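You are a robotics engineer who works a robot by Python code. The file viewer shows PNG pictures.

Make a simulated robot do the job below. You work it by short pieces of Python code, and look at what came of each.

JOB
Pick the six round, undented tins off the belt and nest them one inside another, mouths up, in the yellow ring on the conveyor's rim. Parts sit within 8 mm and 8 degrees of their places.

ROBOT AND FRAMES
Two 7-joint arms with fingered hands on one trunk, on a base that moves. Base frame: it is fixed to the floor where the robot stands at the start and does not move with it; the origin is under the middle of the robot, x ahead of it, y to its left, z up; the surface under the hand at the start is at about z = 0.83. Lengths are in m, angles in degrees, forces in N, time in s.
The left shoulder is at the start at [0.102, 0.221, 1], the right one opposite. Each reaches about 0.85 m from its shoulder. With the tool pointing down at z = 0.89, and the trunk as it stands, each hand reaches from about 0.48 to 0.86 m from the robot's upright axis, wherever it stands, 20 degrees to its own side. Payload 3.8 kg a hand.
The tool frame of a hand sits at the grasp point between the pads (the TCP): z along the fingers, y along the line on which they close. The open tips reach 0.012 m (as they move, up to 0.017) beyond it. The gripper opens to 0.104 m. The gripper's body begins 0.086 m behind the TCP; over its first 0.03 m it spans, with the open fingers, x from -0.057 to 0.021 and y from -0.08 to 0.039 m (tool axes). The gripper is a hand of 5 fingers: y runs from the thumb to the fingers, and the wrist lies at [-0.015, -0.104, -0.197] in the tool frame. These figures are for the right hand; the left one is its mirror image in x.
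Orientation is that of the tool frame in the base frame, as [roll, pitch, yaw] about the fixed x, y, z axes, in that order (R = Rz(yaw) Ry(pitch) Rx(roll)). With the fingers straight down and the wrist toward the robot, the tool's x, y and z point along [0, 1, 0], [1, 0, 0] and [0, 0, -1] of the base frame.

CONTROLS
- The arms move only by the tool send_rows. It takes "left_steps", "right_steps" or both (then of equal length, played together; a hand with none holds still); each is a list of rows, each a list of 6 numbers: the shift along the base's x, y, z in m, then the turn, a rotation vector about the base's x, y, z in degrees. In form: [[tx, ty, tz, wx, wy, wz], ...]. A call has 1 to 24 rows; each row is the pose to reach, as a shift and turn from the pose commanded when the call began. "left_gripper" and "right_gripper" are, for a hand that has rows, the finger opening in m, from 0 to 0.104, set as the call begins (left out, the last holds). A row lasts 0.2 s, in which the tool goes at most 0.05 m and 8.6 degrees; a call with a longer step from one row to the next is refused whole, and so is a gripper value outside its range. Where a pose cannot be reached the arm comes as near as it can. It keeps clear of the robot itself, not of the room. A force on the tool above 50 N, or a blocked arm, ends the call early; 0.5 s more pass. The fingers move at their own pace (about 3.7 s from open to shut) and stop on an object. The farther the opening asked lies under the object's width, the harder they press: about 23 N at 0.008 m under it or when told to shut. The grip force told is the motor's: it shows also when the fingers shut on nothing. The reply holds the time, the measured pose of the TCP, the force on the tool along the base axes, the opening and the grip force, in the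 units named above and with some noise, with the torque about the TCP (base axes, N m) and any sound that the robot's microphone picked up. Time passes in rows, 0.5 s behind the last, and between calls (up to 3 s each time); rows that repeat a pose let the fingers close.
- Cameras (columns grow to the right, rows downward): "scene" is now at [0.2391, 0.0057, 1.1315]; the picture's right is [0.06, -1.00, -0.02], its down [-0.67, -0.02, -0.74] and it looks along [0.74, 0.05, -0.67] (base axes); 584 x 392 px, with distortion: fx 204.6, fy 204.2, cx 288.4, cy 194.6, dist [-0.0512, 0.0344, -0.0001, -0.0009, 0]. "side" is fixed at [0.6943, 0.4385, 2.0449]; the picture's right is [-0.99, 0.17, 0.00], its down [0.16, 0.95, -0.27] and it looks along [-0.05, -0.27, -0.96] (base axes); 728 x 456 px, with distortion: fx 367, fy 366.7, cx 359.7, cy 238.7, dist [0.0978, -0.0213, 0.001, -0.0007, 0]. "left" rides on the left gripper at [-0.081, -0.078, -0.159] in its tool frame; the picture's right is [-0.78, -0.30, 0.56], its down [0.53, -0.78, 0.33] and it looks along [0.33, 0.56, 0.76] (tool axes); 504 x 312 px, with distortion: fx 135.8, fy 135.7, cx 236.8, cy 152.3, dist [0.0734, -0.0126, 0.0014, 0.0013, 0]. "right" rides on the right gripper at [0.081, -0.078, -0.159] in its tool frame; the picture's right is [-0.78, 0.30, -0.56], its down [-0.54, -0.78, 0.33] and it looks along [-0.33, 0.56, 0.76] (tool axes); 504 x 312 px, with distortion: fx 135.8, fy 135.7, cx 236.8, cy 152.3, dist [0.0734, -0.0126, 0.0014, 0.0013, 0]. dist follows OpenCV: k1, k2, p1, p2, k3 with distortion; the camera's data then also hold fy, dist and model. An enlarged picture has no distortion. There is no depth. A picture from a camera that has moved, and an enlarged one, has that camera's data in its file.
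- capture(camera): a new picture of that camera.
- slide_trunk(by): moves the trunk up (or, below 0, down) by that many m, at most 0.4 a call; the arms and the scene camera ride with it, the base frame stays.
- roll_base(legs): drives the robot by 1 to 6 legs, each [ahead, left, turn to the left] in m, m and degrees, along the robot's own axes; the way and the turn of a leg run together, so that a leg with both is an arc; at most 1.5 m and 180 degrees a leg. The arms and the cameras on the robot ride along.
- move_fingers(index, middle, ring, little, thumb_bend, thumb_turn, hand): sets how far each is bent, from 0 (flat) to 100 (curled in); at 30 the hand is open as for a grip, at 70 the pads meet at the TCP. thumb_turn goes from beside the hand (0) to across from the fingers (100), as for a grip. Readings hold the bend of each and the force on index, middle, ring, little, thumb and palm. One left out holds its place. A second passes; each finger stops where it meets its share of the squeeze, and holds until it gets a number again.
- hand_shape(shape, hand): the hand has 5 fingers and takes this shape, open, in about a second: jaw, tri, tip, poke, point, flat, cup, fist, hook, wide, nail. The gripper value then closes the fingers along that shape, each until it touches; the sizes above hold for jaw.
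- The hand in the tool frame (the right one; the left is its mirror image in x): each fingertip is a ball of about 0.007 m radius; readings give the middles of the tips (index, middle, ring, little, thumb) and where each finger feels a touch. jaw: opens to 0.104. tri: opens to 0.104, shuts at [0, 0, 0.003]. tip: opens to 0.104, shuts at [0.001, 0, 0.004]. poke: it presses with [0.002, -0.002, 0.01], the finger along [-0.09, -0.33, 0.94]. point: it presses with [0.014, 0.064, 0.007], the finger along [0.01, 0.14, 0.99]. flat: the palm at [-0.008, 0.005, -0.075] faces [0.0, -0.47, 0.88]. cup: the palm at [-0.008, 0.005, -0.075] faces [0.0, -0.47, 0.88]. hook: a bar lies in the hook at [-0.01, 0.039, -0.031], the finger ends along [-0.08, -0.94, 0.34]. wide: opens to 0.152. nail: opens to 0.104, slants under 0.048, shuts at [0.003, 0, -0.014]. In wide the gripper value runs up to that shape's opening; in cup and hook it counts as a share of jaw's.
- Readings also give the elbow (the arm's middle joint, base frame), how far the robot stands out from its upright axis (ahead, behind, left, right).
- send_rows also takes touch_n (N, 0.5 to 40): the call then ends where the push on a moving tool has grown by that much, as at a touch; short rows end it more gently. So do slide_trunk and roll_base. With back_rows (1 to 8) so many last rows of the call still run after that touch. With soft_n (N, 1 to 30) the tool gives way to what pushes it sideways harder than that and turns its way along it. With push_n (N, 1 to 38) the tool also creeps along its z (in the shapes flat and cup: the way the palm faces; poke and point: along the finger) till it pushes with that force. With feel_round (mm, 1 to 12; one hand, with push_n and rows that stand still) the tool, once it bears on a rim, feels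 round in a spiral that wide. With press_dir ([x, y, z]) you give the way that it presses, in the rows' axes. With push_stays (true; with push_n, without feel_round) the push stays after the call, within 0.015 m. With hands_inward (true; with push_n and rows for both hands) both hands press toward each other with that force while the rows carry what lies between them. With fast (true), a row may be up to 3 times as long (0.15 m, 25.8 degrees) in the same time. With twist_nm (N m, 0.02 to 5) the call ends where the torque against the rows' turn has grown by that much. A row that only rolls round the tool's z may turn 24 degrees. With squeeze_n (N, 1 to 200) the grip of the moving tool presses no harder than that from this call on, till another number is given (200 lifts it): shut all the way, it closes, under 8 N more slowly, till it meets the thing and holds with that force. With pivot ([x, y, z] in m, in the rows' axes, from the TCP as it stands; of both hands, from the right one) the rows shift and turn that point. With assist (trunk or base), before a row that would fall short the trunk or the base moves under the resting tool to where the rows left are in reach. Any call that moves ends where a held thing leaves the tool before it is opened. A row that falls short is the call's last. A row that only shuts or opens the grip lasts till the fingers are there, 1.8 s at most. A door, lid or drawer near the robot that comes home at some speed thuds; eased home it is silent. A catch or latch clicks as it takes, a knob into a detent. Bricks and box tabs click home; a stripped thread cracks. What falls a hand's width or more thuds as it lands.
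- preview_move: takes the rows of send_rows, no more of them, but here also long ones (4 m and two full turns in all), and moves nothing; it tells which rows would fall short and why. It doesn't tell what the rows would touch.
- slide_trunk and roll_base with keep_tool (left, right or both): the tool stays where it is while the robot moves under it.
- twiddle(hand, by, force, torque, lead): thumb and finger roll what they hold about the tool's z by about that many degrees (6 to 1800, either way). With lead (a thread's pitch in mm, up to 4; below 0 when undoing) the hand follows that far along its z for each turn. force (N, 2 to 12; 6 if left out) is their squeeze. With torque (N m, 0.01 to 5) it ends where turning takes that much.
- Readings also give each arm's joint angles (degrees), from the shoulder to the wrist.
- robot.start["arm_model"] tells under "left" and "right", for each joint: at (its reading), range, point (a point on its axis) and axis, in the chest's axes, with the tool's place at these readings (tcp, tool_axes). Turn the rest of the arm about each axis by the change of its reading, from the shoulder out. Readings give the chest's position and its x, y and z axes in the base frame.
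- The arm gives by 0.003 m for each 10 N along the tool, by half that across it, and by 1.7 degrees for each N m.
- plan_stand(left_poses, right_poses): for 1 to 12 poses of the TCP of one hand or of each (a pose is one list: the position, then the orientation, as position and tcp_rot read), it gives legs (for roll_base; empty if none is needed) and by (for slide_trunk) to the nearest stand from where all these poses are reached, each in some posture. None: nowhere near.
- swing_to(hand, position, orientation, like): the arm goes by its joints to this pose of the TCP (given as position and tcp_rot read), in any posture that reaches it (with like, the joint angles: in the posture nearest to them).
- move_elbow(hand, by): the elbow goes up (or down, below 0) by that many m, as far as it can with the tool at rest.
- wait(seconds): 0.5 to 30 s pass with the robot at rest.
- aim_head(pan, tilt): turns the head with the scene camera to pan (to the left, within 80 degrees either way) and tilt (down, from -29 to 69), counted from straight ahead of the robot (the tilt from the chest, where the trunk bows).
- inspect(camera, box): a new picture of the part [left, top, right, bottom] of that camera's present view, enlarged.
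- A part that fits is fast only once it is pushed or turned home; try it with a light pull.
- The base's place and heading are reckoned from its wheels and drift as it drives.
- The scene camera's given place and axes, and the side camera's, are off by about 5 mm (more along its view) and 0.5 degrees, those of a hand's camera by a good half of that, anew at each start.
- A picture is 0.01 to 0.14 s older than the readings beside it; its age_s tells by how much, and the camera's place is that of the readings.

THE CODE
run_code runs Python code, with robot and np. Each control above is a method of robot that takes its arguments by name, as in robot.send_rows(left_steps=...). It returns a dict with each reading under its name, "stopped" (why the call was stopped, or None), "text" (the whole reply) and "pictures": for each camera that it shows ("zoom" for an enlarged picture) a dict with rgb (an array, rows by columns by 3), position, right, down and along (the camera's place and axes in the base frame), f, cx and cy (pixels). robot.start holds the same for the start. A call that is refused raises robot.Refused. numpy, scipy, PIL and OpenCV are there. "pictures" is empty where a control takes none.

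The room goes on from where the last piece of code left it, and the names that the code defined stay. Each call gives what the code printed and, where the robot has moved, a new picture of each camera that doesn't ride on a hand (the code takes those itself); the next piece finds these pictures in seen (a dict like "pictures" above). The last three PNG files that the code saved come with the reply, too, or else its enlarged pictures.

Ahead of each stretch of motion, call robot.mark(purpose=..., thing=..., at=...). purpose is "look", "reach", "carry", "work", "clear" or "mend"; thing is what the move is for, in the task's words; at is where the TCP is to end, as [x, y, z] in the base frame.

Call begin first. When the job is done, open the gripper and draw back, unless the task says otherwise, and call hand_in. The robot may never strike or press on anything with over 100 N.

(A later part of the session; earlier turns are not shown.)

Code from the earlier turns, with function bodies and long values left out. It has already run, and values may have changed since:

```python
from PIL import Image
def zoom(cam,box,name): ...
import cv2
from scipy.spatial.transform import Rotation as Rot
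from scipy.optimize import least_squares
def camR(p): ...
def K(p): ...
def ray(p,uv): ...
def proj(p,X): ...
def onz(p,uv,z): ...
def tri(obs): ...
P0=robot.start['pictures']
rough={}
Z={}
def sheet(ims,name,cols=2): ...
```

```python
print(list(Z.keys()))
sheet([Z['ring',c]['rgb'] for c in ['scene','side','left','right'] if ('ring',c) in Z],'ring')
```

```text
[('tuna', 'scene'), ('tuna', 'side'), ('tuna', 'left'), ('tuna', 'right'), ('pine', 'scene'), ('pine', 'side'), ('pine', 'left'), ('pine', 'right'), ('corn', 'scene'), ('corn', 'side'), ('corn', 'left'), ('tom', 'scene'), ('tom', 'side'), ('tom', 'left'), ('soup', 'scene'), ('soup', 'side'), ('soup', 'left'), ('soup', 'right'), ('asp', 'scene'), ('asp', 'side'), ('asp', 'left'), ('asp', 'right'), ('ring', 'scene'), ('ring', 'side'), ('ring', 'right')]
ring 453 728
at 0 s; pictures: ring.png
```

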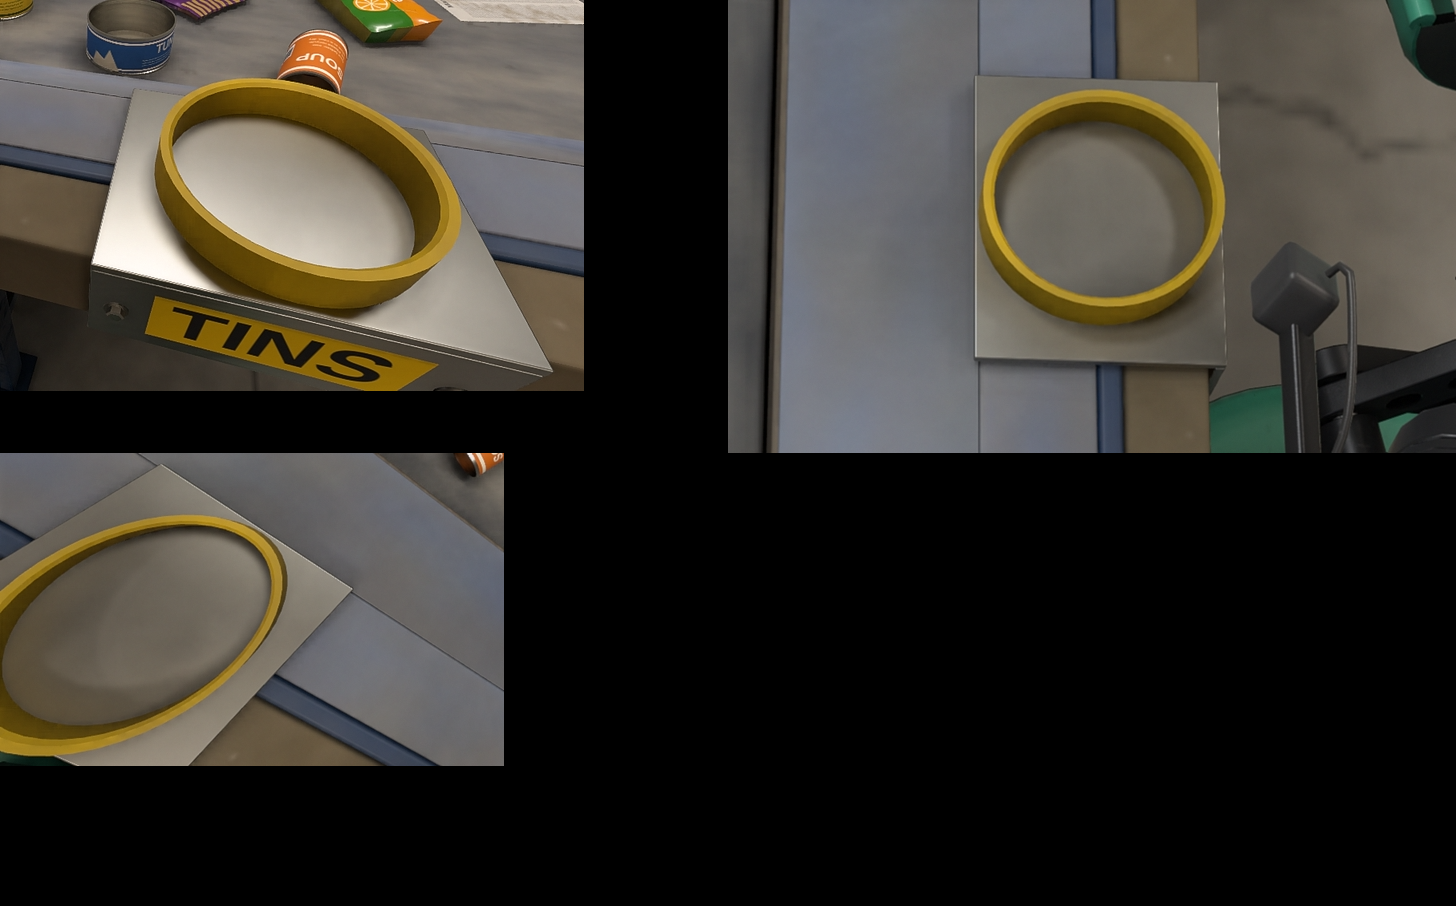

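```python
E={
('tuna','scene',1):dict(l=161,r=414,t=105),('tuna','side',1):dict(l=264,r=463,t=120,b=305),('tuna','left',1):dict(l=140,r=395,t=45,b=227),('tuna','right',1):dict(l=123,r=353,t=56,b=229),
('tuna','scene',0):dict(b=323),('tuna','side',0):dict(b=333,r=467),('tuna','left',0):dict(b=275),('tuna','right',0):dict(b=266),
('pine','scene',1):dict(l=198,r=387,t=124),('pine','side',1):dict(l=261,r=448,t=126,b=307),('pine','left',1):dict(l=185,t=75),('pine','right',1):dict(l=126,t=54,r=353),
('pine','scene',0):dict(b=318,r=393),('pine','side',0):dict(r=462,b=328),('pine','left',0):dict(r=351,b=246),('pine','right',0):dict(b=289),
('corn','scene',1):dict(l=173,r=374,t=116),('corn','side',1):dict(l=283,r=453,t=142,b=316),('corn','left',1):dict(l=197),
('corn','scene',0):dict(r=434),('corn','left',0):dict(r=353,b=234),
('tom','scene',1):dict(l=189,r=352,t=128),('tom','side',1):dict(l=285,r=446,t=155,b=326),
('tom','scene',0):dict(b=357),('tom','side',0):dict(t=136,r=462),('tom','left',0):dict(r=356),
('soup','side',1):dict(r=464,b=303,t=196),('soup','left',1):dict(r=443),('soup','right',1):dict(l=141,b=261),
('soup','scene',0):dict(t=110,r=381),('soup','side',0):dict(l=267,t=150,b=256),('soup','left',0):dict(t=7,l=59),('soup','right',0):dict(t=90,r=347),
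('asp','scene',1):dict(l=167,t=130),('asp','side',1):dict(l=287,b=347),('asp','left',1):dict(l=164,b=208),('asp','right',1):dict(t=28,l=110),
('asp','scene',0):dict(r=432),('asp','side',0):dict(t=120,r=455),('asp','left',0):dict(r=367,t=120,b=207),('asp','right',0):dict(r=384,l=217),
('ring','scene',1):dict(r=461,t=78),('ring','side',1):dict(l=255,r=497,t=89),('ring','right',1):dict(t=62,r=283),
('ring','scene',0):dict(b=309),('ring','side',0):dict(b=325,l=251),('ring','right',0):dict(r=287),
}
PC={'fl':{'scene':(132,90),'side':(247,357),'right':(162,11)},'fr':{'scene':(425,129),'side':(247,75),'right':(352,136)},'nl':{'scene':(91,264),'side':(498,366)},'nr':{'scene':(552,371),'side':(489,83)}}
cams=['scene','side','left','right']
def corr(p,d):
    q=dict(p);R=Rot.from_rotvec(d[3:]).as_matrix();M=camR(p)
    q['position']=np.array(p['position'])+d[:3]@M
    M2=R@M;q['right'],q['down'],q['along']=M2
    return q
TH=np.linspace(0,2*np.pi,180,endpoint=False)
def circ(c,ax,r):
    ax=np.array(ax,float);ax/=np.linalg.norm(ax)
    a=np.cross(ax,[0,0,1] if abs(ax[2])<.9 else [1,0,0]);a/=np.linalg.norm(a);b=np.cross(ax,a)
    return np.array(c)+r*(np.cos(TH)[:,None]*a+np.sin(TH)[:,None]*b)
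def pj(p,X):
    if 'dist' in p: return proj(p,X)
    Xc=(np.array(X).reshape(-1,3)-p['position'])@camR(p).T
    return Xc[:,:2]/Xc[:,2:]*p['f']+[p['cx'],p['cy']]
def unpack(x):
    D={c:x[6*i:6*i+6] for i,c in enumerate(cams)};k=24;zb=x[k];k+=1;O={}
    for n in ['tuna','pine','corn','tom']:
        O[n]=dict(b=np.array([x[k],x[k+1],zb]),ax=np.array([0,0,1.]),r=x[k+2],h=x[k+3]);k+=4
    for n in ['soup','asp']:
        ax=np.array([np.cos(x[k+4]),np.sin(x[k+4]),0]);O[n]=dict(b=np.array([x[k],x[k+1],zb+x[k+2]])-ax*x[k+3]/2,ax=ax,r=x[k+2],h=x[k+3]);k+=5
    O['ring']=dict(b=x[k:k+3],ax=np.array([0,0,1.]),r=x[k+3],h=x[k+4]);zp=x[k+2];k+=5
    C={}
    for n in PC: C[n]=np.array([x[k],x[k+1],zp]);k+=2
    return D,O,C
def ext(uv,k): return dict(l=uv[:,0].min(),r=uv[:,0].max(),t=uv[:,1].min(),b=uv[:,1].max())[k]
def res(x,verbose=False):
    D,O,C=unpack(x);r=[]
    for (n,c,e),d in E.items():
        o=O[n];uv=pj(corr(Z[n,c],D[c]),circ(o['b']+o['ax']*o['h']*e,o['ax'],o['r']))
        rr=[ext(uv,k)-v for k,v in d.items()];r+=rr
        if verbose and np.abs(rr).max()>1.5: print(n,c,e,d,np.round(rr,1))
    for n,d in PC.items():
        for c,v in d.items():
            rr=pj(corr(Z['ring',c],D[c]),C[n])[0]-v;r+=list(rr)
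            if verbose: print(n,c,rr)
    for c in cams:
        s=1 if c in('scene','side') else .6
        r+=list(D[c][:3]/(np.array([.003,.003,.006])*s))+list(D[c][3:]/(np.radians(.35)*s))
    return np.array(r)
x0=np.r_[np.zeros(24),.84,.725,-.05,.053,.05,.852,.142,.047,.065,.745,.368,.042,.08,.853,.555,.04,.1,.64,-.24,.03,.09,np.radians(160),.695,.177,.024,.11,np.radians(55),.377,-.097,.97,.065,.02,.45,-.03,.42,-.19,.32,0,.3,-.17]
sol=least_squares(res,x0,loss='soft_l1',x_scale=0.001);res(sol.x,True)
D,O,C=unpack(sol.x)
for c in D: print(c,D[c][:3]*1000,np.degrees(D[c][3:]))
for n,o in O.items(): print(n,o['b'],'mid',o['b']+o['ax']*o['h']/2,o['ax'],'dia',round(o['r']*2,4),'h',round(o['h'],4))
print(C)
cov=np.linalg.inv(sol.jac.T@sol.jac);print(np.sqrt(np.diag(cov))[24:]*1000)
```

```text
tuna scene 0 {'b': 323} [3.3]
pine right 1 {'l': 126, 't': 54, 'r': 353} [-0.3 -0.3  1.8]
corn left 1 {'l': 197} [-1.5]
tom side 1 {'l': 285, 'r': 446, 't': 155, 'b': 326} [ 0.5 -1.6  0.2  0.3]
soup side 1 {'r': 464, 'b': 303, 't': 196} [-0.3 -1.7  0.9]
soup scene 0 {'t': 110, 'r': 381} [-1.6  0.1]
asp side 1 {'l': 287, 'b': 347} [-2.  -0.1]
asp side 0 {'t': 120, 'r': 455} [0.1 1.8]
asp right 0 {'r': 384, 'l': 217} [-0.4  1.7]
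fl scene [ 2.2817 -1.2466]
fl side [0.3334 0.3002]
fl right [-0.3671 -0.33  ]
fr scene [-0.8912  1.8733]
fr side [ 0.204  -0.2089]
fr right [ 1.2509 -0.0896]
nl scene [-0.1035 -0.4758]
nl side [ 0.4812 -0.286 ]
nr scene [-0.1199  0.1465]
nr side [-0.1271 -0.175 ]
scene [ 0.9873 -0.2919 -5.1796] [ 0.3377 -0.162   0.3529]
side [-1.184   1.6465  8.1005] [ 0.1235  0.095  -0.0933]
left [-0.49    0.8144 -4.2226] [ 0.0255  0.308  -0.3421]
right [ 0.3902 -0.0539  4.1523] [-0.0899  0.1    -0.0626]
tuna [ 0.727  -0.0483  0.8356] mid [ 0.727  -0.0483  0.8608] [0. 0. 1.] dia 0.1112 h 0.0504
pine [0.8563 0.1418 0.8356] mid [0.8563 0.1418 0.8687] [0. 0. 1.] dia 0.098 h 0.0662
corn [0.7475 0.3702 0.8356] mid [0.7475 0.3702 0.8766] [0. 0. 1.] dia 0.0834 h 0.0822
tom [0.8543 0.5558 0.8356] mid [0.8543 0.5558 0.8838] [0. 0. 1.] dia 0.0725 h 0.0965
soup [ 0.6825 -0.2656  0.8664] mid [ 0.6377 -0.2423  0.8664] [-0.8873  0.4612  0.    ] dia 0.0617 h 0.101
asp [0.6644 0.1333 0.8612] mid [0.6959 0.18   0.8612] [0.5594 0.8289 0.    ] dia 0.0514 h 0.1127
ring [ 0.381  -0.0958  0.9693] mid [ 0.381  -0.0958  0.9805] [0. 0. 1.] dia 0.1267 h 0.0225
{'fl': array([ 0.4618, -0.0267,  0.9693]), 'fr': array([ 0.4275, -0.1913,  0.9693]), 'nl': array([0.3327, 0.0005, 0.9693]), 'nr': array([ 0.2986, -0.164 ,  0.9693])}
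[4.3424 3.3369 1.6271 0.395  0.7182 4.0166 2.1382 0.399  0.7938 3.3853 3.1265 0.3623 0.8741 4.1434 4.4658 0.3264 0.9557 3.0844 2.2042 0.3729 1.1799 6.5332
 3.1592 2.0935 0.2832 1.0428 5.422  2.2329 1.5565 3.5802 0.4627 0.8463 2.2917 1.4843 2.3749 1.8865 2.2329 1.5183 2.3337 1.8768]
at 0 s; pictures: none, as the robot has not moved
```

```python
def rpy(R): return Rot.from_matrix(R).as_euler('xyz',degrees=True)
def Rm(e): return Rot.from_euler('xyz',e,degrees=True).as_matrix()
def Rdown(head): return Rm([180,0,90+head])   # head: heading of tool y
def pose(p,R): return [float(v) for v in p]+[float(v) for v in rpy(R)]
ring=np.array([.381,-.096])
def ps(**k):
    try:
        r=robot.plan_stand(**k);print(r['text'] if r else r)
    except Exception as e: print('ERR',e)
for hd in [0,30,60,90]:
    print('R',hd);ps(right_poses=[pose([*ring,1.0],Rdown(hd)),pose([*ring,1.12],Rdown(hd)),pose([.727,-.048,.865],Rdown(15))])
for hd in [-30,-60,-90]:
    print('L',hd);ps(left_poses=[pose([*ring,1.0],Rdown(hd)),pose([*ring,1.17],Rdown(hd)),pose([.856,.142,.885],Rdown(0)),pose([.7475,.37,.9],Rdown(10))])
    ps(left_poses=[pose([*ring,1.0],Rdown(hd)),pose([*ring,1.17],Rdown(hd)),pose([.856,.142,.885],Rdown(0)),pose([.854,.556,.915],Rdown(10))])
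ps(left_poses=[pose([.854,.556,.915],Rdown(20))])
ps(left_poses=[pose([.856,.142,.885],Rdown(0))])
print([m for m in dir(robot) if not m.startswith('_')])
```

```text
R 0
legs: [[0.0, 0.075, 0.0]]
by: 0.0
R 30
legs: [[0.0, -0.075, 0.0], [0.0, 0.0, 15.0]]
by: 0.0
R 60
legs: [[0.075, 0.0, 0.0]]
by: 0.0
R 90
legs: [[0.075, 0.0, 0.0]]
by: 0.0
L -30
legs: [[0.15, 0.15, 0.0], [0.0, 0.0, -30.0]]
by: 0.1
legs: [[0.15, 0.15, 0.0], [0.0, 0.0, -30.0]]
by: 0.1
L -60
legs: [[0.075, 0.15, 0.0], [0.0, 0.0, -30.0]]
by: 0.0
legs: [[0.15, 0.15, 0.0], [0.0, 0.0, -30.0]]
by: 0.1
L -90
legs: [[0.075, 0.0, 0.0], [0.0, 0.0, -30.0]]
by: 0.0
legs: [[0.225, 0.15, 0.0], [0.0, 0.0, -15.0]]
by: 0.1
legs: [[0.15, 0.15, 0.0], [0.0, 0.0, -15.0]]
by: 0.0
legs: [[0.15, 0.075, 0.0], [0.0, 0.0, -15.0]]
by: 0.0
['Refused', 'start']
at 0 s; pictures: scene, side
```

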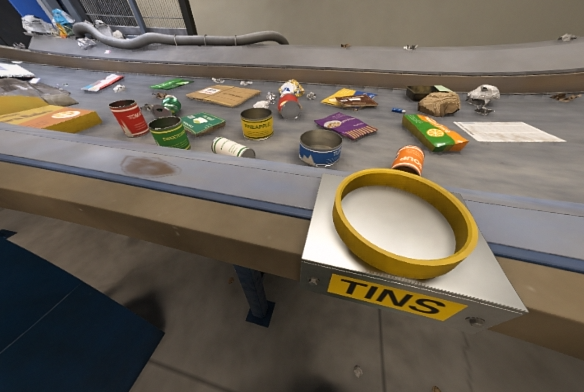

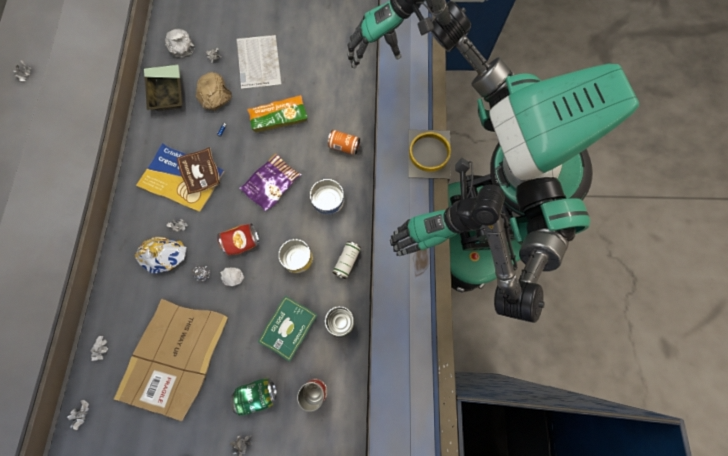

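```python
sc=corr(P0['scene'],D['scene']);sd=corr(P0['side'],D['side'])
print('leg foot',onz(sc,[(245,320),(268,327),(275,305)],0))
print('bin top?',[onz(sd,(457,401),z) for z in (.6,.7,.8)],[onz(sd,(686,419),z) for z in (.6,.7,.8)])
print('bin bottom',onz(sd,[(457,373),(540,376),(620,392)],0))
print('scene bin',onz(sc,[(163,333),(15,233),(125,392)],0))
print('right blue',onz(sd,[(448,70),(490,70),(515,3)],0))
print('rim outer edge',onz(sd,[(445,60),(449,250),(455,400)],.94))
print('rim seam',onz(sd,[(407,60),(409,300),(410,400)],.965))
print('rim inner',onz(sd,[(378,60),(373,250),(368,400)],.9))
za=zoom('side',[400,0,728,330],'za')
zb=zoom('left',[250,200,504,312],'zb')
zc=zoom('scene',[0,120,400,392],'zc')
```

```text
leg foot [[0.5406 0.253  0.    ]
 [0.5168 0.1345 0.    ]
 [0.6193 0.1112 0.    ]]
bin top? [array([0.392 , 0.6907, 0.6   ]), array([0.4131, 0.6731, 0.7   ]), array([0.4342, 0.6555, 0.8   ])] [array([-0.3445,  0.8498,  0.6   ]), array([-0.2721,  0.8211,  0.7   ]), array([-0.1997,  0.7924,  0.8   ])]
bin bottom [[ 0.2321  0.6708  0.    ]
 [-0.1744  0.7461  0.    ]
 [-0.5281  0.8696  0.    ]]
scene bin [[0.4634 0.6351 0.    ]
 [1.0025 1.942  0.    ]
 [0.2708 0.6776 0.    ]]
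right blue [[-0.1472 -1.1351  0.    ]
 [-0.4075 -1.0836  0.    ]
 [-0.6886 -1.5483  0.    ]]
rim outer edge [[ 0.2432 -0.4503  0.94  ]
 [ 0.3831  0.219   0.94  ]
 [ 0.4684  0.6277  0.94  ]]
rim seam [[ 0.3802 -0.454   0.965 ]
 [ 0.5382  0.3492  0.965 ]
 [ 0.5907  0.6048  0.965 ]]
rim inner [[ 0.4645 -0.5268  0.9   ]
 [ 0.6088  0.1704  0.9   ]
 [ 0.7009  0.5956  0.9   ]]
at 0 s; pictures: za.png, zb.png, zc.png
```

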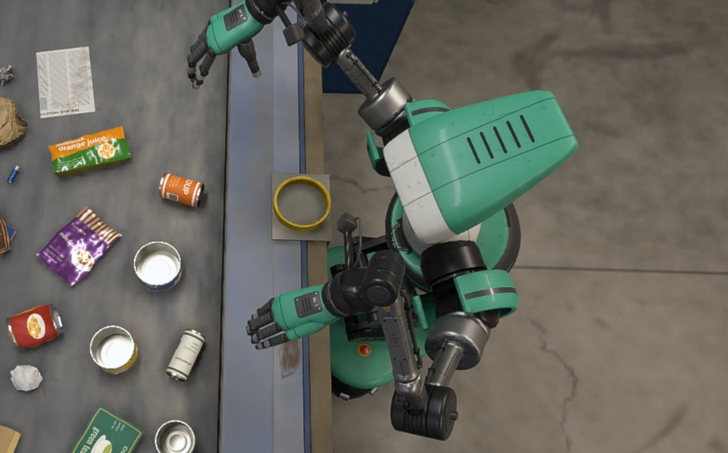

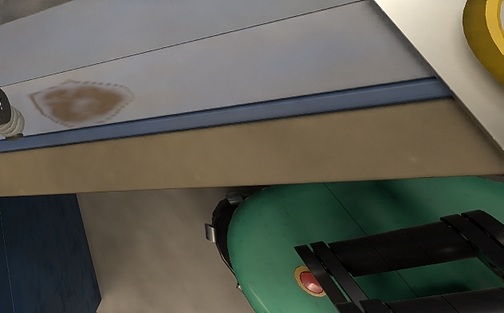

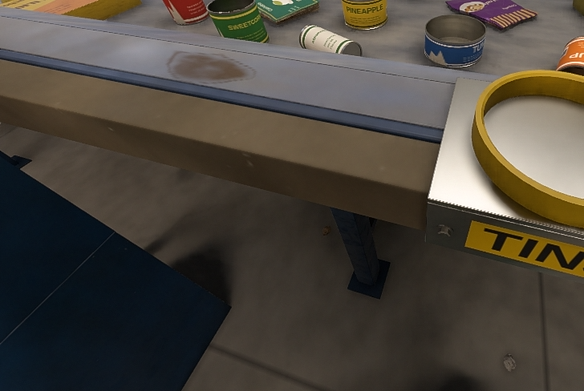

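```python
AM=robot.start['arm_model']
def rv(ax,a):
    x,y,z=ax;c=np.cos(a);s=np.sin(a);C_=1-c
    return np.array([[c+x*x*C_,x*y*C_-z*s,x*z*C_+y*s],[y*x*C_+z*s,c+y*y*C_,y*z*C_-x*s],[z*x*C_-y*s,z*y*C_+x*s,c+z*z*C_]])
for h in AM:
    m=AM[h];m['P']=np.array(m['point']);m['A']=np.array(m['axis']);m['A']/=np.linalg.norm(m['A'],axis=1)[:,None];m['q0']=np.array(m['at']);m['lim']=np.array(m['range'])
    u,s,vt=np.linalg.svd(np.array(m['tool_axes']).T);m['R0']=u@vt
def chest(r): 
    u,s,vt=np.linalg.svd(np.array(r['chest axes']).T);return np.array(r['chest position']),u@vt
def fk(h,q,ch):
    m=AM[h];t,R=ch;t=t.copy();pts=[];axs=[]
    dq=np.radians(np.array(q)-m['q0'])
    for i in range(7):
        pts.append(R@m['P'][i]+t);axs.append(R@m['A'][i])
        Ri=rv(m['A'][i],dq[i]);t=t+R@(m['P'][i]-Ri@m['P'][i]);R=R@Ri
    return R@np.array(m['tcp'])+t,R@m['R0'],np.array(pts),np.array(axs)
ch0=chest(robot.start)
for h in AM:
    p,R,pts,ax=fk(h,AM[h]['at'],ch0);print(h,p,rpy(R));print(pts);print('in tool',(pts-p)@R,'\naxes in tool',ax[4:]@R)
    print(np.linalg.norm(np.diff(pts,axis=0),axis=1))
lf=corr(zb,D['left'])
for z in (.2,.3,.4): print(z,onz(lf,[(320,182),(228,235),(207,232),(440,178)],z))
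zs=corr(za,D['side'])
print('estop',tri([(lf,(311,283)),(zs,(365,350))]))
print('castor',tri([(lf,(209,233)),(zs,(346,396))]))
print(robot.preview_move(left_steps=[[.2,0,-.1,0,0,0],[.339,-.074,-.29,0,0,0]])['text'])
print(robot.preview_move(right_steps=[[.19,.2,-.15,0,0,20],[.19,.215,-.35,0,0,30],[.19,.215,-.15,0,0,30],[-.155,.168,-.15,0,0,60],[-.155,.168,-.21,0,0,60]]))
```

```text
left [0.5165 0.217  1.1743] [-179.9927    0.0046   90.0065]
[[0.1027 0.1528 1.0004]
 [0.1027 0.2218 1.0004]
 [0.159  0.2827 1.0286]
 [0.2987 0.4067 1.1165]
 [0.3479 0.3649 1.2044]
 [0.4121 0.232  1.3715]
 [0.4452 0.232  1.3276]]
in tool [[-0.0641 -0.4138  0.174 ]
 [ 0.0049 -0.4138  0.174 ]
 [ 0.0658 -0.3575  0.1457]
 [ 0.1897 -0.2178  0.0578]
 [ 0.1479 -0.1686 -0.0301]
 [ 0.015  -0.1044 -0.1972]
 [ 0.015  -0.0713 -0.1533]] 
axes in tool [[ 0.5962 -0.2879  0.7494]
 [-0.7524 -0.5261  0.3964]
 [ 0.     -0.6018 -0.7987]]
[0.069  0.0876 0.2064 0.1091 0.2229 0.055 ]
right [ 0.5356 -0.2625  1.2181] [-179.9927    0.0317   90.0048]
[[ 0.1027 -0.1514  1.0004]
 [ 0.1027 -0.2204  1.0004]
 [ 0.1572 -0.2787  1.0363]
 [ 0.2909 -0.3956  1.1418]
 [ 0.3466 -0.3743  1.2331]
 [ 0.4311 -0.2774  1.4153]
 [ 0.4643 -0.2774  1.3714]]
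in tool [[ 0.1113 -0.4328  0.2177]
 [ 0.0423 -0.4329  0.2178]
 [-0.0161 -0.3783  0.1818]
 [-0.133  -0.2446  0.0764]
 [-0.1118 -0.189  -0.015 ]
 [-0.015  -0.1045 -0.1972]
 [-0.015  -0.0713 -0.1533]] 
axes in tool [[ 0.434   0.379  -0.8173]
 [ 0.8776 -0.3828  0.2885]
 [-0.      0.6018  0.7986]]
[0.069  0.0876 0.2066 0.1091 0.223  0.0551]
0.2 [[ 0.2042 -0.0022  0.2   ]
 [ 0.1522  0.2388  0.2   ]
 [ 0.1662  0.2798  0.2   ]
 [ 0.1645 -0.1815  0.2   ]]
0.3 [[ 0.2246  0.0098  0.3   ]
 [ 0.1771  0.2296  0.3   ]
 [ 0.1899  0.267   0.3   ]
 [ 0.1884 -0.1537  0.3   ]]
0.4 [[ 0.2449  0.0218  0.4   ]
 [ 0.202   0.2204  0.4   ]
 [ 0.2136  0.2542  0.4   ]
 [ 0.2122 -0.126   0.4   ]]
estop (array([0.0814, 0.1408, 0.291 ]), [np.float64(0.0011783745911146247), np.float64(0.0011783745911145413)])
castor (array([0.1631, 0.2764, 0.2065]), [np.float64(0.002028799877265772), np.float64(0.002028799877265756)])
left hand would fall short: row 2 (row 2: the arm is stretched; short by 0.075 m and 0.0 degrees; no clear posture reaches the last pose from here; it does with the base 0.1 m ahead and 0.0 to the left; it does with the tool turned by [0.0, -30.0, 0.0] degrees about the base axes; with assist the robot looks for a place from which the rows are in reach)
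left fingertips at the last pose, as now bent (base frame): [[0.913, 0.136, 0.881], [0.914, 0.153, 0.88], [0.915, 0.17, 0.884], [0.912, 0.185, 0.903], [0.796, 0.142, 0.882]]
{'stopped': None, 'text': 'right hand would fall short: row 3, 4 (row 3: joint 7 at its end (1 is at the shoulder); short by 0.079 m and 0.0 degrees; another posture of the arm reaches the last pose; with assist the robot looks for a place from which the rows are in reach)\nright fingertips at the last pose, as now bent (base frame): [[0.404, -0.042, 1.005], [0.419, -0.05, 1.004], [0.434, -0.058, 1.008], [0.446, -0.067, 1.027], [0.351, -0.146, 1.006]]', 'right hand would fall short': 'row 3, 4 (row 3: joint 7 at its end (1 is at the shoulder); short by 0.079 m and 0.0 degrees; another posture of the arm reaches the last pose; with assist the robot looks for a place from which the rows are in reach)', 'right fingertips at the last pose, as now bent (base frame)': [[0.404, -0.042, 1.005], [0.419, -0.05, 1.004], [0.434, -0.058, 1.008], [0.446, -0.067, 1.027], [0.351, -0.146, 1.006]], 'pictures': {}}
at 0 s; pictures: scene, side
```

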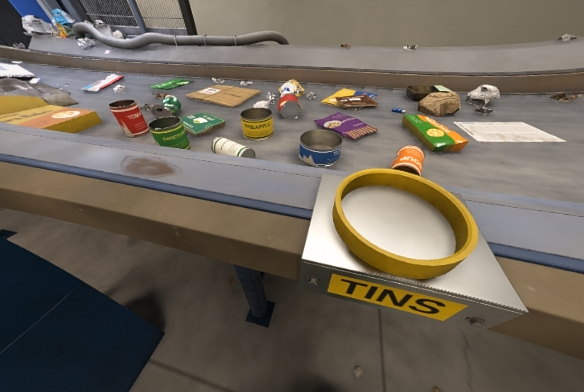

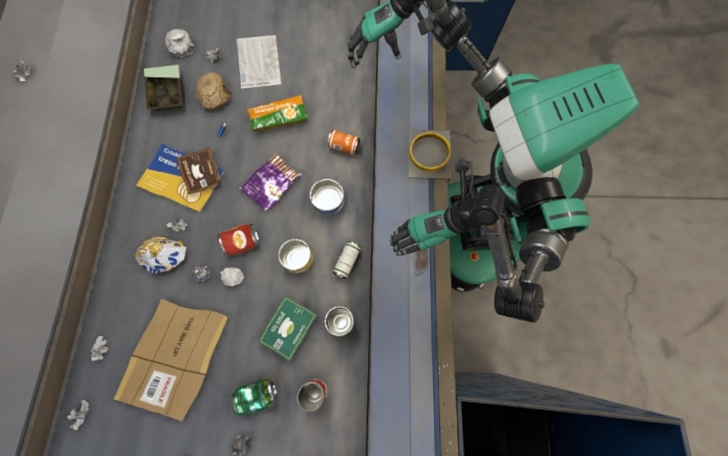

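```python
import time
a7=np.array([0,.6018,.7987])
def Rfromdir(d,h='left'):
    # hand axis along d (in the xz plane), tool x along +y
    d=np.array(d,float);x=np.array([0,1.,0]);w=np.cross(d,x)
    B=np.array([x,d,w]).T;T=np.array([[1,0,0],a7,np.cross(a7,[1,0,0])]).T
    return B@T.T
def wpose(w,d):
    R=Rfromdir(d);return pose(np.array(w)-R@np.array([.015,-.1044,-.1972]),R)
t=time.time()
for z in np.arange(1.58,2.05,.03):
    r=robot.plan_stand(left_poses=[wpose([.1,.25,z],[0,0,1])]);print(round(z,2),r and (r['legs'],r['by']))
print(time.time()-t)
```

```text
1.58 ([], 0.1)
1.61 ([], 0.1)
1.64 ([], 0.2)
1.67 ([], 0.2)
1.7 ([], 0.2)
1.73 ([], 0.3)
1.76 ([], 0.3)
1.79 ([], 0.3)
1.82 ([], 0.3)
1.85 ([], 0.3)
1.88 ([], 0.3)
1.91 ([], 0.3)
1.94 (None, None)
1.97 (None, None)
2.0 (None, None)
2.03 (None, None)
4.088825941085815
at 0 s; pictures: scene, side
```

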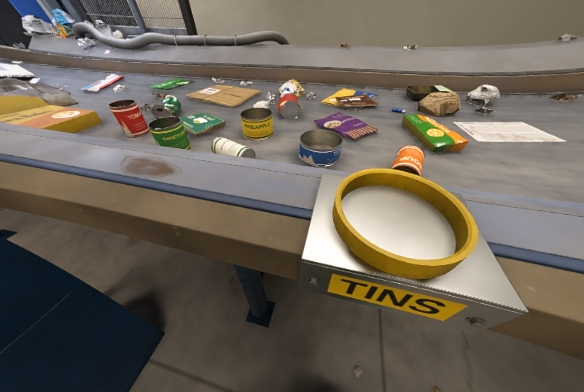

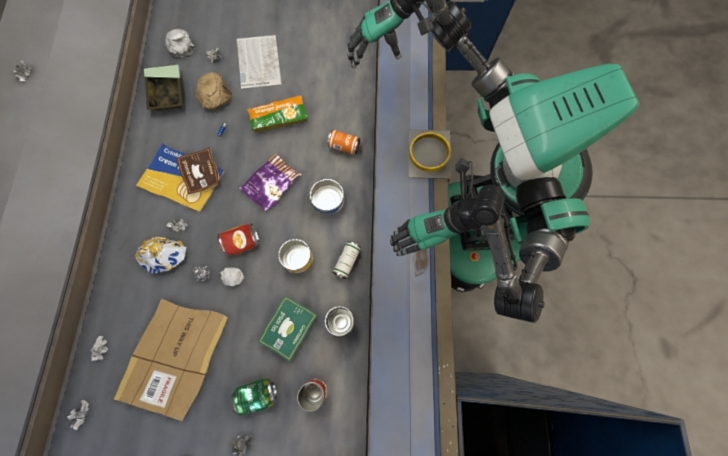

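```python
for zh,zf in [(None,1.0),(1.68,1.1),(1.77,1.2),(1.86,1.3)]:
    out=[]
    for x in np.arange(.54,.78,.02):
        P=[wpose([x,.221,zf],[1,0,0])]+([wpose([.08,.25,zh],[0,0,1])] if zh else [])
        r=robot.plan_stand(left_poses=P);out.append((round(float(x),2),r['legs'],r['by']))
    print(zf,out)
```

```text
1.0 [(0.54, [], 0.0), (0.56, [], 0.0), (0.58, [], 0.0), (0.6, [], 0.0), (0.62, [[0.075, 0.0, 0.0]], 0.0), (0.64, [[0.075, 0.0, 0.0]], 0.0), (0.66, [[0.075, 0.0, 0.0]], 0.0), (0.68, [[0.075, 0.0, 0.0]], 0.0), (0.7, [[0.075, 0.0, 0.0], [0.0, 0.0, -15.0]], 0.0), (0.72, [[0.075, 0.0, 0.0], [0.0, 0.0, -15.0]], 0.0), (0.74, [[0.15, 0.075, 0.0], [0.0, 0.0, -15.0]], 0.0), (0.76, [[0.15, 0.075, 0.0], [0.0, 0.0, -15.0]], 0.0)]
1.1 [(0.54, [[0.075, 0.0, 0.0]], 0.2), (0.56, [[0.075, 0.0, 0.0]], 0.2), (0.58, [[0.075, 0.0, 0.0]], 0.2), (0.6, [[0.15, 0.0, 0.0]], 0.2), (0.62, [[0.15, 0.0, 0.0]], 0.2), (0.64, [[0.15, 0.0, 0.0]], 0.2), (0.66, [[0.15, 0.0, 0.0]], 0.2), (0.68, [[0.225, 0.0, 0.0]], 0.2), (0.7, [[0.225, 0.0, 0.0]], 0.2), (0.72, [[0.225, 0.0, 0.0]], 0.2), (0.74, [[0.225, 0.0, 0.0]], 0.2), (0.76, [[0.225, 0.0, 0.0]], 0.2)]
1.2 [(0.54, [[0.075, 0.0, 0.0]], 0.3), (0.56, [[0.075, 0.0, 0.0]], 0.3), (0.58, [[0.075, 0.0, 0.0]], 0.3), (0.6, [[0.15, 0.0, 0.0]], 0.3), (0.62, [[0.15, 0.0, 0.0]], 0.3), (0.64, [[0.15, 0.0, 0.0]], 0.3), (0.66, [[0.15, 0.0, 0.0]], 0.3), (0.68, [[0.15, 0.0, 0.0], [0.0, 0.0, -15.0]], 0.3), (0.7, [[0.15, 0.0, 0.0], [0.0, 0.0, -15.0]], 0.3), (0.72, [[0.225, 0.0, 0.0], [0.0, 0.0, -15.0]], 0.3), (0.74, [[0.225, 0.0, 0.0], [0.0, 0.0, -15.0]], 0.3), (0.76, [[0.225, 0.0, 0.0], [0.0, 0.0, -15.0]], 0.3)]
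1.3 [(0.54, [[0.075, 0.0, 0.0]], 0.3), (0.56, [[0.075, 0.0, 0.0]], 0.3), (0.58, [[0.075, 0.0, 0.0]], 0.3), (0.6, [[0.075, 0.0, 0.0]], 0.3), (0.62, [[0.15, 0.0, 0.0]], 0.3), (0.64, [[0.15, 0.0, 0.0]], 0.3), (0.66, [[0.15, 0.0, 0.0]], 0.3), (0.68, [[0.15, 0.0, 0.0]], 0.3), (0.7, [[0.15, 0.0, 0.0], [0.0, 0.0, -15.0]], 0.3), (0.72, [[0.15, 0.0, 0.0], [0.0, 0.0, -15.0]], 0.3), (0.74, [[0.15, 0.0, 0.0], [0.0, 0.0, -15.0]], 0.3), (0.76, [[0.15, 0.075, 0.0], [0.0, 0.0, -30.0]], 0.3)]
at 0 s; pictures: scene, side
```

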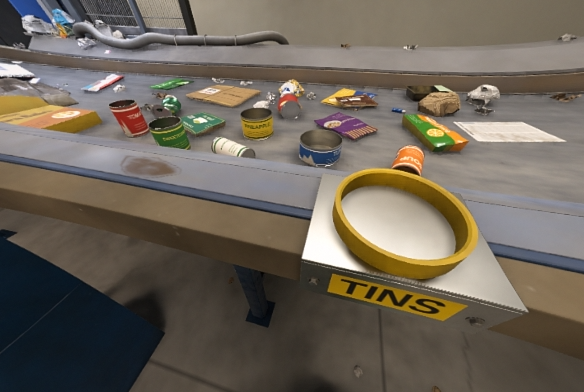

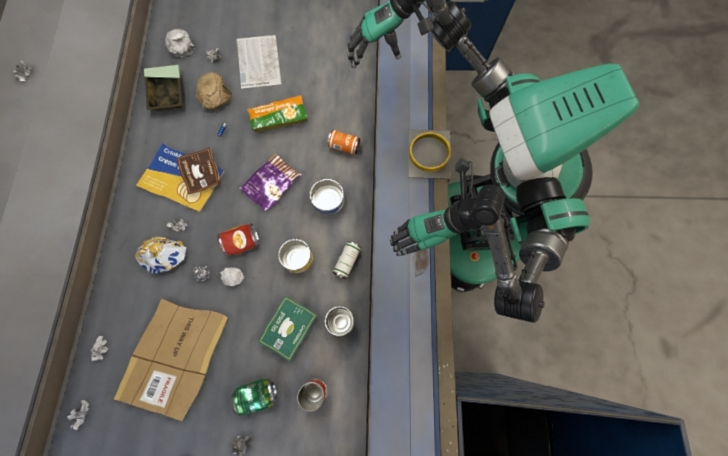

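```python
def logR(R): return Rot.from_matrix(R).as_rotvec()
def ik(h,p,R,ch,q0,it=60,pull=0.02,qn=None):
    lim=AM[h]['lim'];q=np.array(q0,float);mid=lim.mean(1) if qn is None else np.array(qn,float)
    for k in range(it):
        pp,RR,pts,ax=fk(h,q,ch);e=np.r_[p-pp,0.25*logR(R@RR.T)]
        J=np.r_[np.cross(ax,pp-pts).T,0.25*ax.T]
        Ji=J.T@np.linalg.inv(J@J.T+2e-4*np.eye(6));dq=Ji@e
        if k<it-12 and pull: dq+=(np.eye(7)-Ji@J)@(np.radians(mid-q)*pull)
        elif np.linalg.norm(e)<1e-4: break
        m=np.abs(dq).max()
        if m>.3:dq*=.3/m
        q=np.clip(q+np.degrees(dq),lim[:,0],lim[:,1])
    pp,RR,pts,ax=fk(h,q,ch)
    return q,np.linalg.norm(np.r_[p-pp,0.25*logR(R@RR.T)]),pts
def Rz(a): return rv([0,0,1],np.radians(a))
def stand(x,y,hd,z,cx=-.035,Rc=np.eye(3)): return np.array([x,y,0])+Rz(hd)@[cx,0,z],Rz(hd)@Rc
def Rg(head,tilt=0): return Rdown(head)@rv([0,1,0],np.radians(tilt))  # tilt>0: z leans to tool +x
QN={'left':[40,35,-30,80,0,-30,0],'right':[40,35,-30,80,0,-30,0]}
def seeds(h): return [np.array([40,35,-30,80,a,b,c],float) for a,b,c in [(80,-50,0),(-100,50,170),(-100,50,-170),(0,-50,80),(0,50,-80),(0,50,80),(0,-50,-80)]]
def show(h,name,p,R,ch):
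    out=[]
    for s in seeds(h)[:1]:
        q,e,pts=ik(h,np.array(p),R,ch,s,qn=s,pull=.1)
        print(h[0],name.ljust(12),np.round(q),'err %.3f'%e,'elb',pts[3].round(2),'wr',pts[5].round(2))
for st in [(.17,.14,-12,1.27),(.15,.14,-25,1.25)]:
    ch=stand(*st);print(st)
    show('right','tuna',[.727,-.048,.876],Rg(5),ch)
    show('left','tuna',[.727,-.048,.876],Rg(-40),ch)
    show('right','ring lo',[*ring,1.01],Rg(55),ch)
    show('left','pine',[.856,.142,.892],Rg(-20),ch)
    show('left','corn',[.7475,.37,.908],Rg(-10),ch)
    show('left','tom',[.854,.556,.922],Rg(15),ch)
    show('left','ring lo',[*ring,1.03],Rg(-85),ch)
    show('left','ring hi',[*ring,1.17],Rg(-85),ch)
    show('right','soup',[.607,-.226,.868],Rg(62.5,-30),ch)
    show('right','soup hi',[*ring,1.18],Rg(0,60),ch)
    show('right','soup lo',[*ring,1.09],Rg(0,60),ch)
    show('left','asp',[.719,.214,.865],Rg(-34,-35),ch)
    show('left','asp hi',[*ring,1.2],Rg(-120,55),ch)
    show('left','asp lo',[*ring,1.1],Rg(-120,55),ch)
```

```text
(0.17, 0.14, -12, 1.27)
r tuna         [ 44.  19. -51.  73.  29. -58.  24.] err 0.000 elb [ 0.32 -0.19  1.08] wr [ 0.62 -0.07  1.07]
l tuna         [ 52.   1. -59.  55.  32. -53.  19.] err 0.000 elb [0.45 0.29 1.1 ] wr [0.66 0.03 1.07]
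r ring lo      [ 34.  99. -51. 144.  96. -39. -26.] err 0.015 elb [ 0.07 -0.36  1.3 ] wr [ 0.34 -0.2   1.21]
l pine         [ 58.  15. -52.  45.  38. -50.  18.] err 0.000 elb [0.48 0.35 1.13] wr [0.76 0.19 1.09]
l corn         [ 23.  55. -29.  96.  42. -58.  28.] err 0.000 elb [0.36 0.56 1.11] wr [0.65 0.4  1.11]
l tom          [ 46.  51. -36.  53.  46. -52.  22.] err 0.000 elb [0.42 0.53 1.15] wr [0.75 0.54 1.12]
l ring lo      [ 52.   5. -71. 114.  45. -81.  20.] err 0.000 elb [0.45 0.3  1.1 ] wr [0.39 0.01 1.23]
l ring hi      [ 73.   0. -62. 112.  64. -89.  28.] err 0.000 elb [0.49 0.27 1.2 ] wr [0.39 0.01 1.37]
r soup         [ 22.  57. -39.  94.  78. -37. -71.] err 0.000 elb [ 0.16 -0.32  1.12] wr [ 0.48 -0.28  1.05]
r soup hi      [-10.  25.  41. 144. 100. -94.  40.] err 0.005 elb [ 0.08 -0.21  1.01] wr [ 0.28 -0.28  1.26]
r soup lo      [-26.  19.  36. 141.  94. -86.  20.] err 0.000 elb [ 0.01 -0.17  1.02] wr [ 0.28 -0.27  1.18]
l asp          [ 30.  36. -31.  69.  87. -56. -15.] err 0.000 elb [0.39 0.48 1.07] wr [0.7  0.38 1.02]
l asp hi       [ 74.   6. -71. 134.  35. -80. -10.] err 0.000 elb [0.5 0.3 1.2] wr [0.3  0.07 1.33]
l asp lo       [ 55.  11. -81. 134.  15. -73. -16.] err 0.000 elb [0.46 0.33 1.1 ] wr [0.3  0.07 1.23]
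(0.15, 0.14, -25, 1.25)
r tuna         [ 57.  -1. -59.  48.  37. -52.  14.] err 0.000 elb [ 0.3  -0.14  1.11] wr [ 0.62 -0.07  1.07]
l tuna         [ 48.  18. -51.  70.  31. -60.  24.] err 0.000 elb [0.48 0.31 1.07] wr [0.66 0.03 1.07]
r ring lo      [ 31.  62. -35. 133.  86. -71. -25.] err 0.000 elb [ 0.05 -0.33  1.13] wr [ 0.33 -0.19  1.21]
l pine         [ 49.  34. -43.  63.  37. -57.  24.] err 0.000 elb [0.5  0.38 1.1 ] wr [0.76 0.19 1.09]
l corn         [ 19.  86. -41. 104.  52. -41.  49.] err 0.000 elb [0.4  0.59 1.22] wr [0.65 0.4  1.11]
l tom          [ 25.  72. -27.  64.  58. -49.  31.] err 0.000 elb [0.42 0.56 1.17] wr [0.75 0.54 1.12]
l ring lo      [ 52.  16. -63. 121.  45. -85.  25.] err 0.000 elb [0.48 0.29 1.08] wr [0.39 0.01 1.23]
l ring hi      [ 74.  12. -56. 117.  66. -94.  32.] err 0.000 elb [0.52 0.25 1.19] wr [0.39 0.01 1.37]
r soup         [ 40.  36. -47.  79.  75. -49. -79.] err 0.000 elb [ 0.15 -0.27  1.07] wr [ 0.48 -0.28  1.05]
r soup hi      [  8.  48.  10. 133. 105. -74.  40.] err 0.000 elb [ 0.02 -0.28  1.06] wr [ 0.28 -0.27  1.27]
r soup lo      [ -7.  43.   9. 131.  99. -70.  25.] err 0.000 elb [-0.02 -0.25  1.04] wr [ 0.28 -0.27  1.18]
l asp          [ 13.  51. -17.  80.  94. -52. -11.] err 0.000 elb [0.41 0.51 1.07] wr [0.7  0.38 1.02]
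l asp hi       [ 75.  16. -65. 137.  37. -86.  -7.] err 0.000 elb [0.53 0.27 1.19] wr [0.3  0.07 1.33]
l asp lo       [ 56.  20. -75. 139.  16. -80. -12.] err 0.000 elb [0.5 0.3 1.1] wr [0.3  0.07 1.23]
at 0 s; pictures: none, as the robot has not moved
```

```python
robot.mark(purpose='reach',thing='largest tin (tuna)',at=[.727,-.048,.876])
r=robot.slide_trunk(by=0.28,keep_tool='both');print(r['text']);last=r
```

```text
time: 4.8
left_position: [0.5168, 0.2154, 1.1723]
left_tcp_rot: [-179.8, 0.0, 90.0]
left_wrist_force: [0.3, 0.1, -0.8]
left_torque: [0.03, -0.01, -0.03]
left_grip_width: 0.1037
left_gripper_force: 0.1
left_shape: jaw
left_bend: [30.0, 30.0, 30.0, 30.0, 30.0, 97.0]
left_finger forces: [0.1, 0.0, 0.0, 0.0, 0.0, 0.0]
left_fingertips: [[-0.0062, 0.0582, 0.0036], [0.0116, 0.0594, 0.0041], [0.0276, 0.0604, 0.001], [0.0435, 0.0571, -0.0186], [0.0005, -0.059, 0.0025]]
left_joint angles: [89.7, 60.5, -78.2, 110.7, 64.8, -76.4, 51.3]
left_elbow: [0.186, 0.4602, 1.3099]
right_position: [0.5352, -0.2639, 1.2147]
right_tcp_rot: [-179.9, -0.1, 90.0]
right_wrist_force: [-0.2, -0.5, 1.0]
right_torque: [0.06, -0.01, -0.01]
right_grip_width: 0.1038
right_gripper_force: 0.1
right_shape: jaw
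right_bend: [30.0, 30.0, 30.0, 30.0, 30.0, 97.0]
right_finger forces: [0.0, 0.0, 0.1, 0.0, 0.0, 0.0]
right_fingertips: [[0.0069, 0.0582, 0.0022], [-0.0107, 0.0589, 0.004], [-0.0275, 0.0593, 0.0006], [-0.0425, 0.0575, -0.0195], [-0.0005, -0.0585, 0.0018]]
right_joint angles: [94.5, 62.2, -77.0, 103.0, -108.9, 77.2, -138.8]
right_elbow: [0.1748, -0.467, 1.3225]
trunk travel left (down, up): [-0.379, 0.078]
robot x, y, heading: [0.0005, 0.002, -0.2]
stands out: [0.612, 0.316, 0.532, 0.537]
chest position: [-0.0244, 0.0013, 1.3077]
chest axes: [[0.9998, 0.0, -0.0176], [0.0, 1.0, 0.0], [0.0176, 0.0, 0.9998]]
head pan, tilt: [3.4, 23.0]
at 5 s; pictures: scene, side
```

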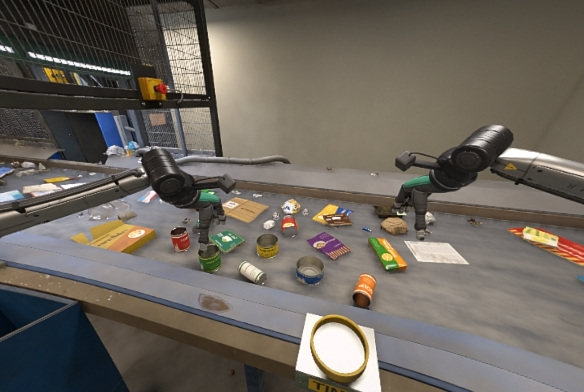

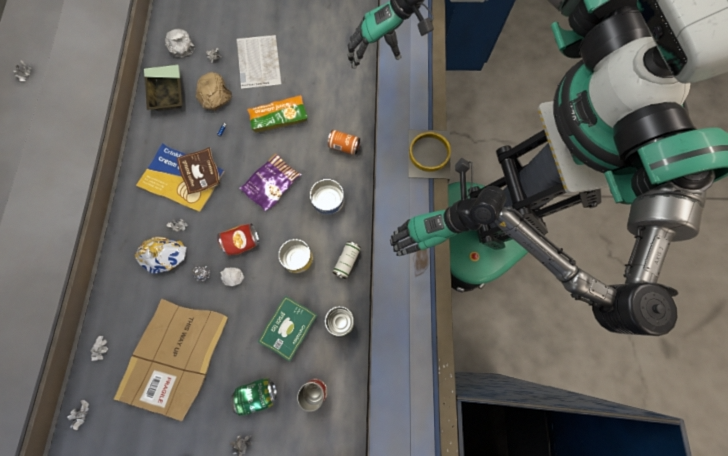

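```python
za=zoom('side',[420,0,728,300],'za')
pl=robot.capture(camera='left')['pictures']['left'];pr=robot.capture(camera='right')['pictures']['right']
sheet([cv2.resize(pl['rgb'],None,fx=2,fy=2),cv2.resize(pr['rgb'],None,fx=2,fy=2)],'hands',1)
print({k:v for k,v in seen['scene'].items() if k!='rgb'})
for z in (.6,.7,.8,.9,1.0,1.1): print(z,onz(sd,[(540,105),(567,192),(503,152),(514,190),(552,110)],z)[:,:2].round(3).tolist())
```

```text
hands 624 1008
{'position': array([0.1039, 0.0057, 1.4754]), 'right': array([ 0.0594, -0.9982, -0.0011]), 'down': array([-0.4064, -0.0232, -0.9134]), 'along': array([ 0.9118,  0.0547, -0.407 ]), 'f': 204.6, 'cx': 288.4, 'cy': 194.6, 'fy': 204.2, 'dist': array([-0.0512,  0.0344, -0.0001, -0.0009,  0.    ]), 'model': 'radial', 'age_s': 0.038}
0.6 [[-0.248, -0.42], [-0.238, -0.008], [-0.036, -0.231], [-0.035, -0.054], [-0.291, -0.387]]
0.7 [[-0.183, -0.361], [-0.173, 0.023], [0.014, -0.184], [0.016, -0.02], [-0.222, -0.329]]
0.8 [[-0.117, -0.301], [-0.108, 0.054], [0.065, -0.138], [0.067, 0.014], [-0.153, -0.272]]
0.9 [[-0.051, -0.241], [-0.043, 0.085], [0.116, -0.091], [0.118, 0.049], [-0.085, -0.214]]
1.0 [[0.014, -0.181], [0.022, 0.116], [0.167, -0.045], [0.169, 0.083], [-0.016, -0.157]]
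1.1 [[0.08, -0.122], [0.087, 0.147], [0.218, 0.002], [0.219, 0.117], [0.053, -0.1]]
at 5 s; pictures: za.png, hands.png
```

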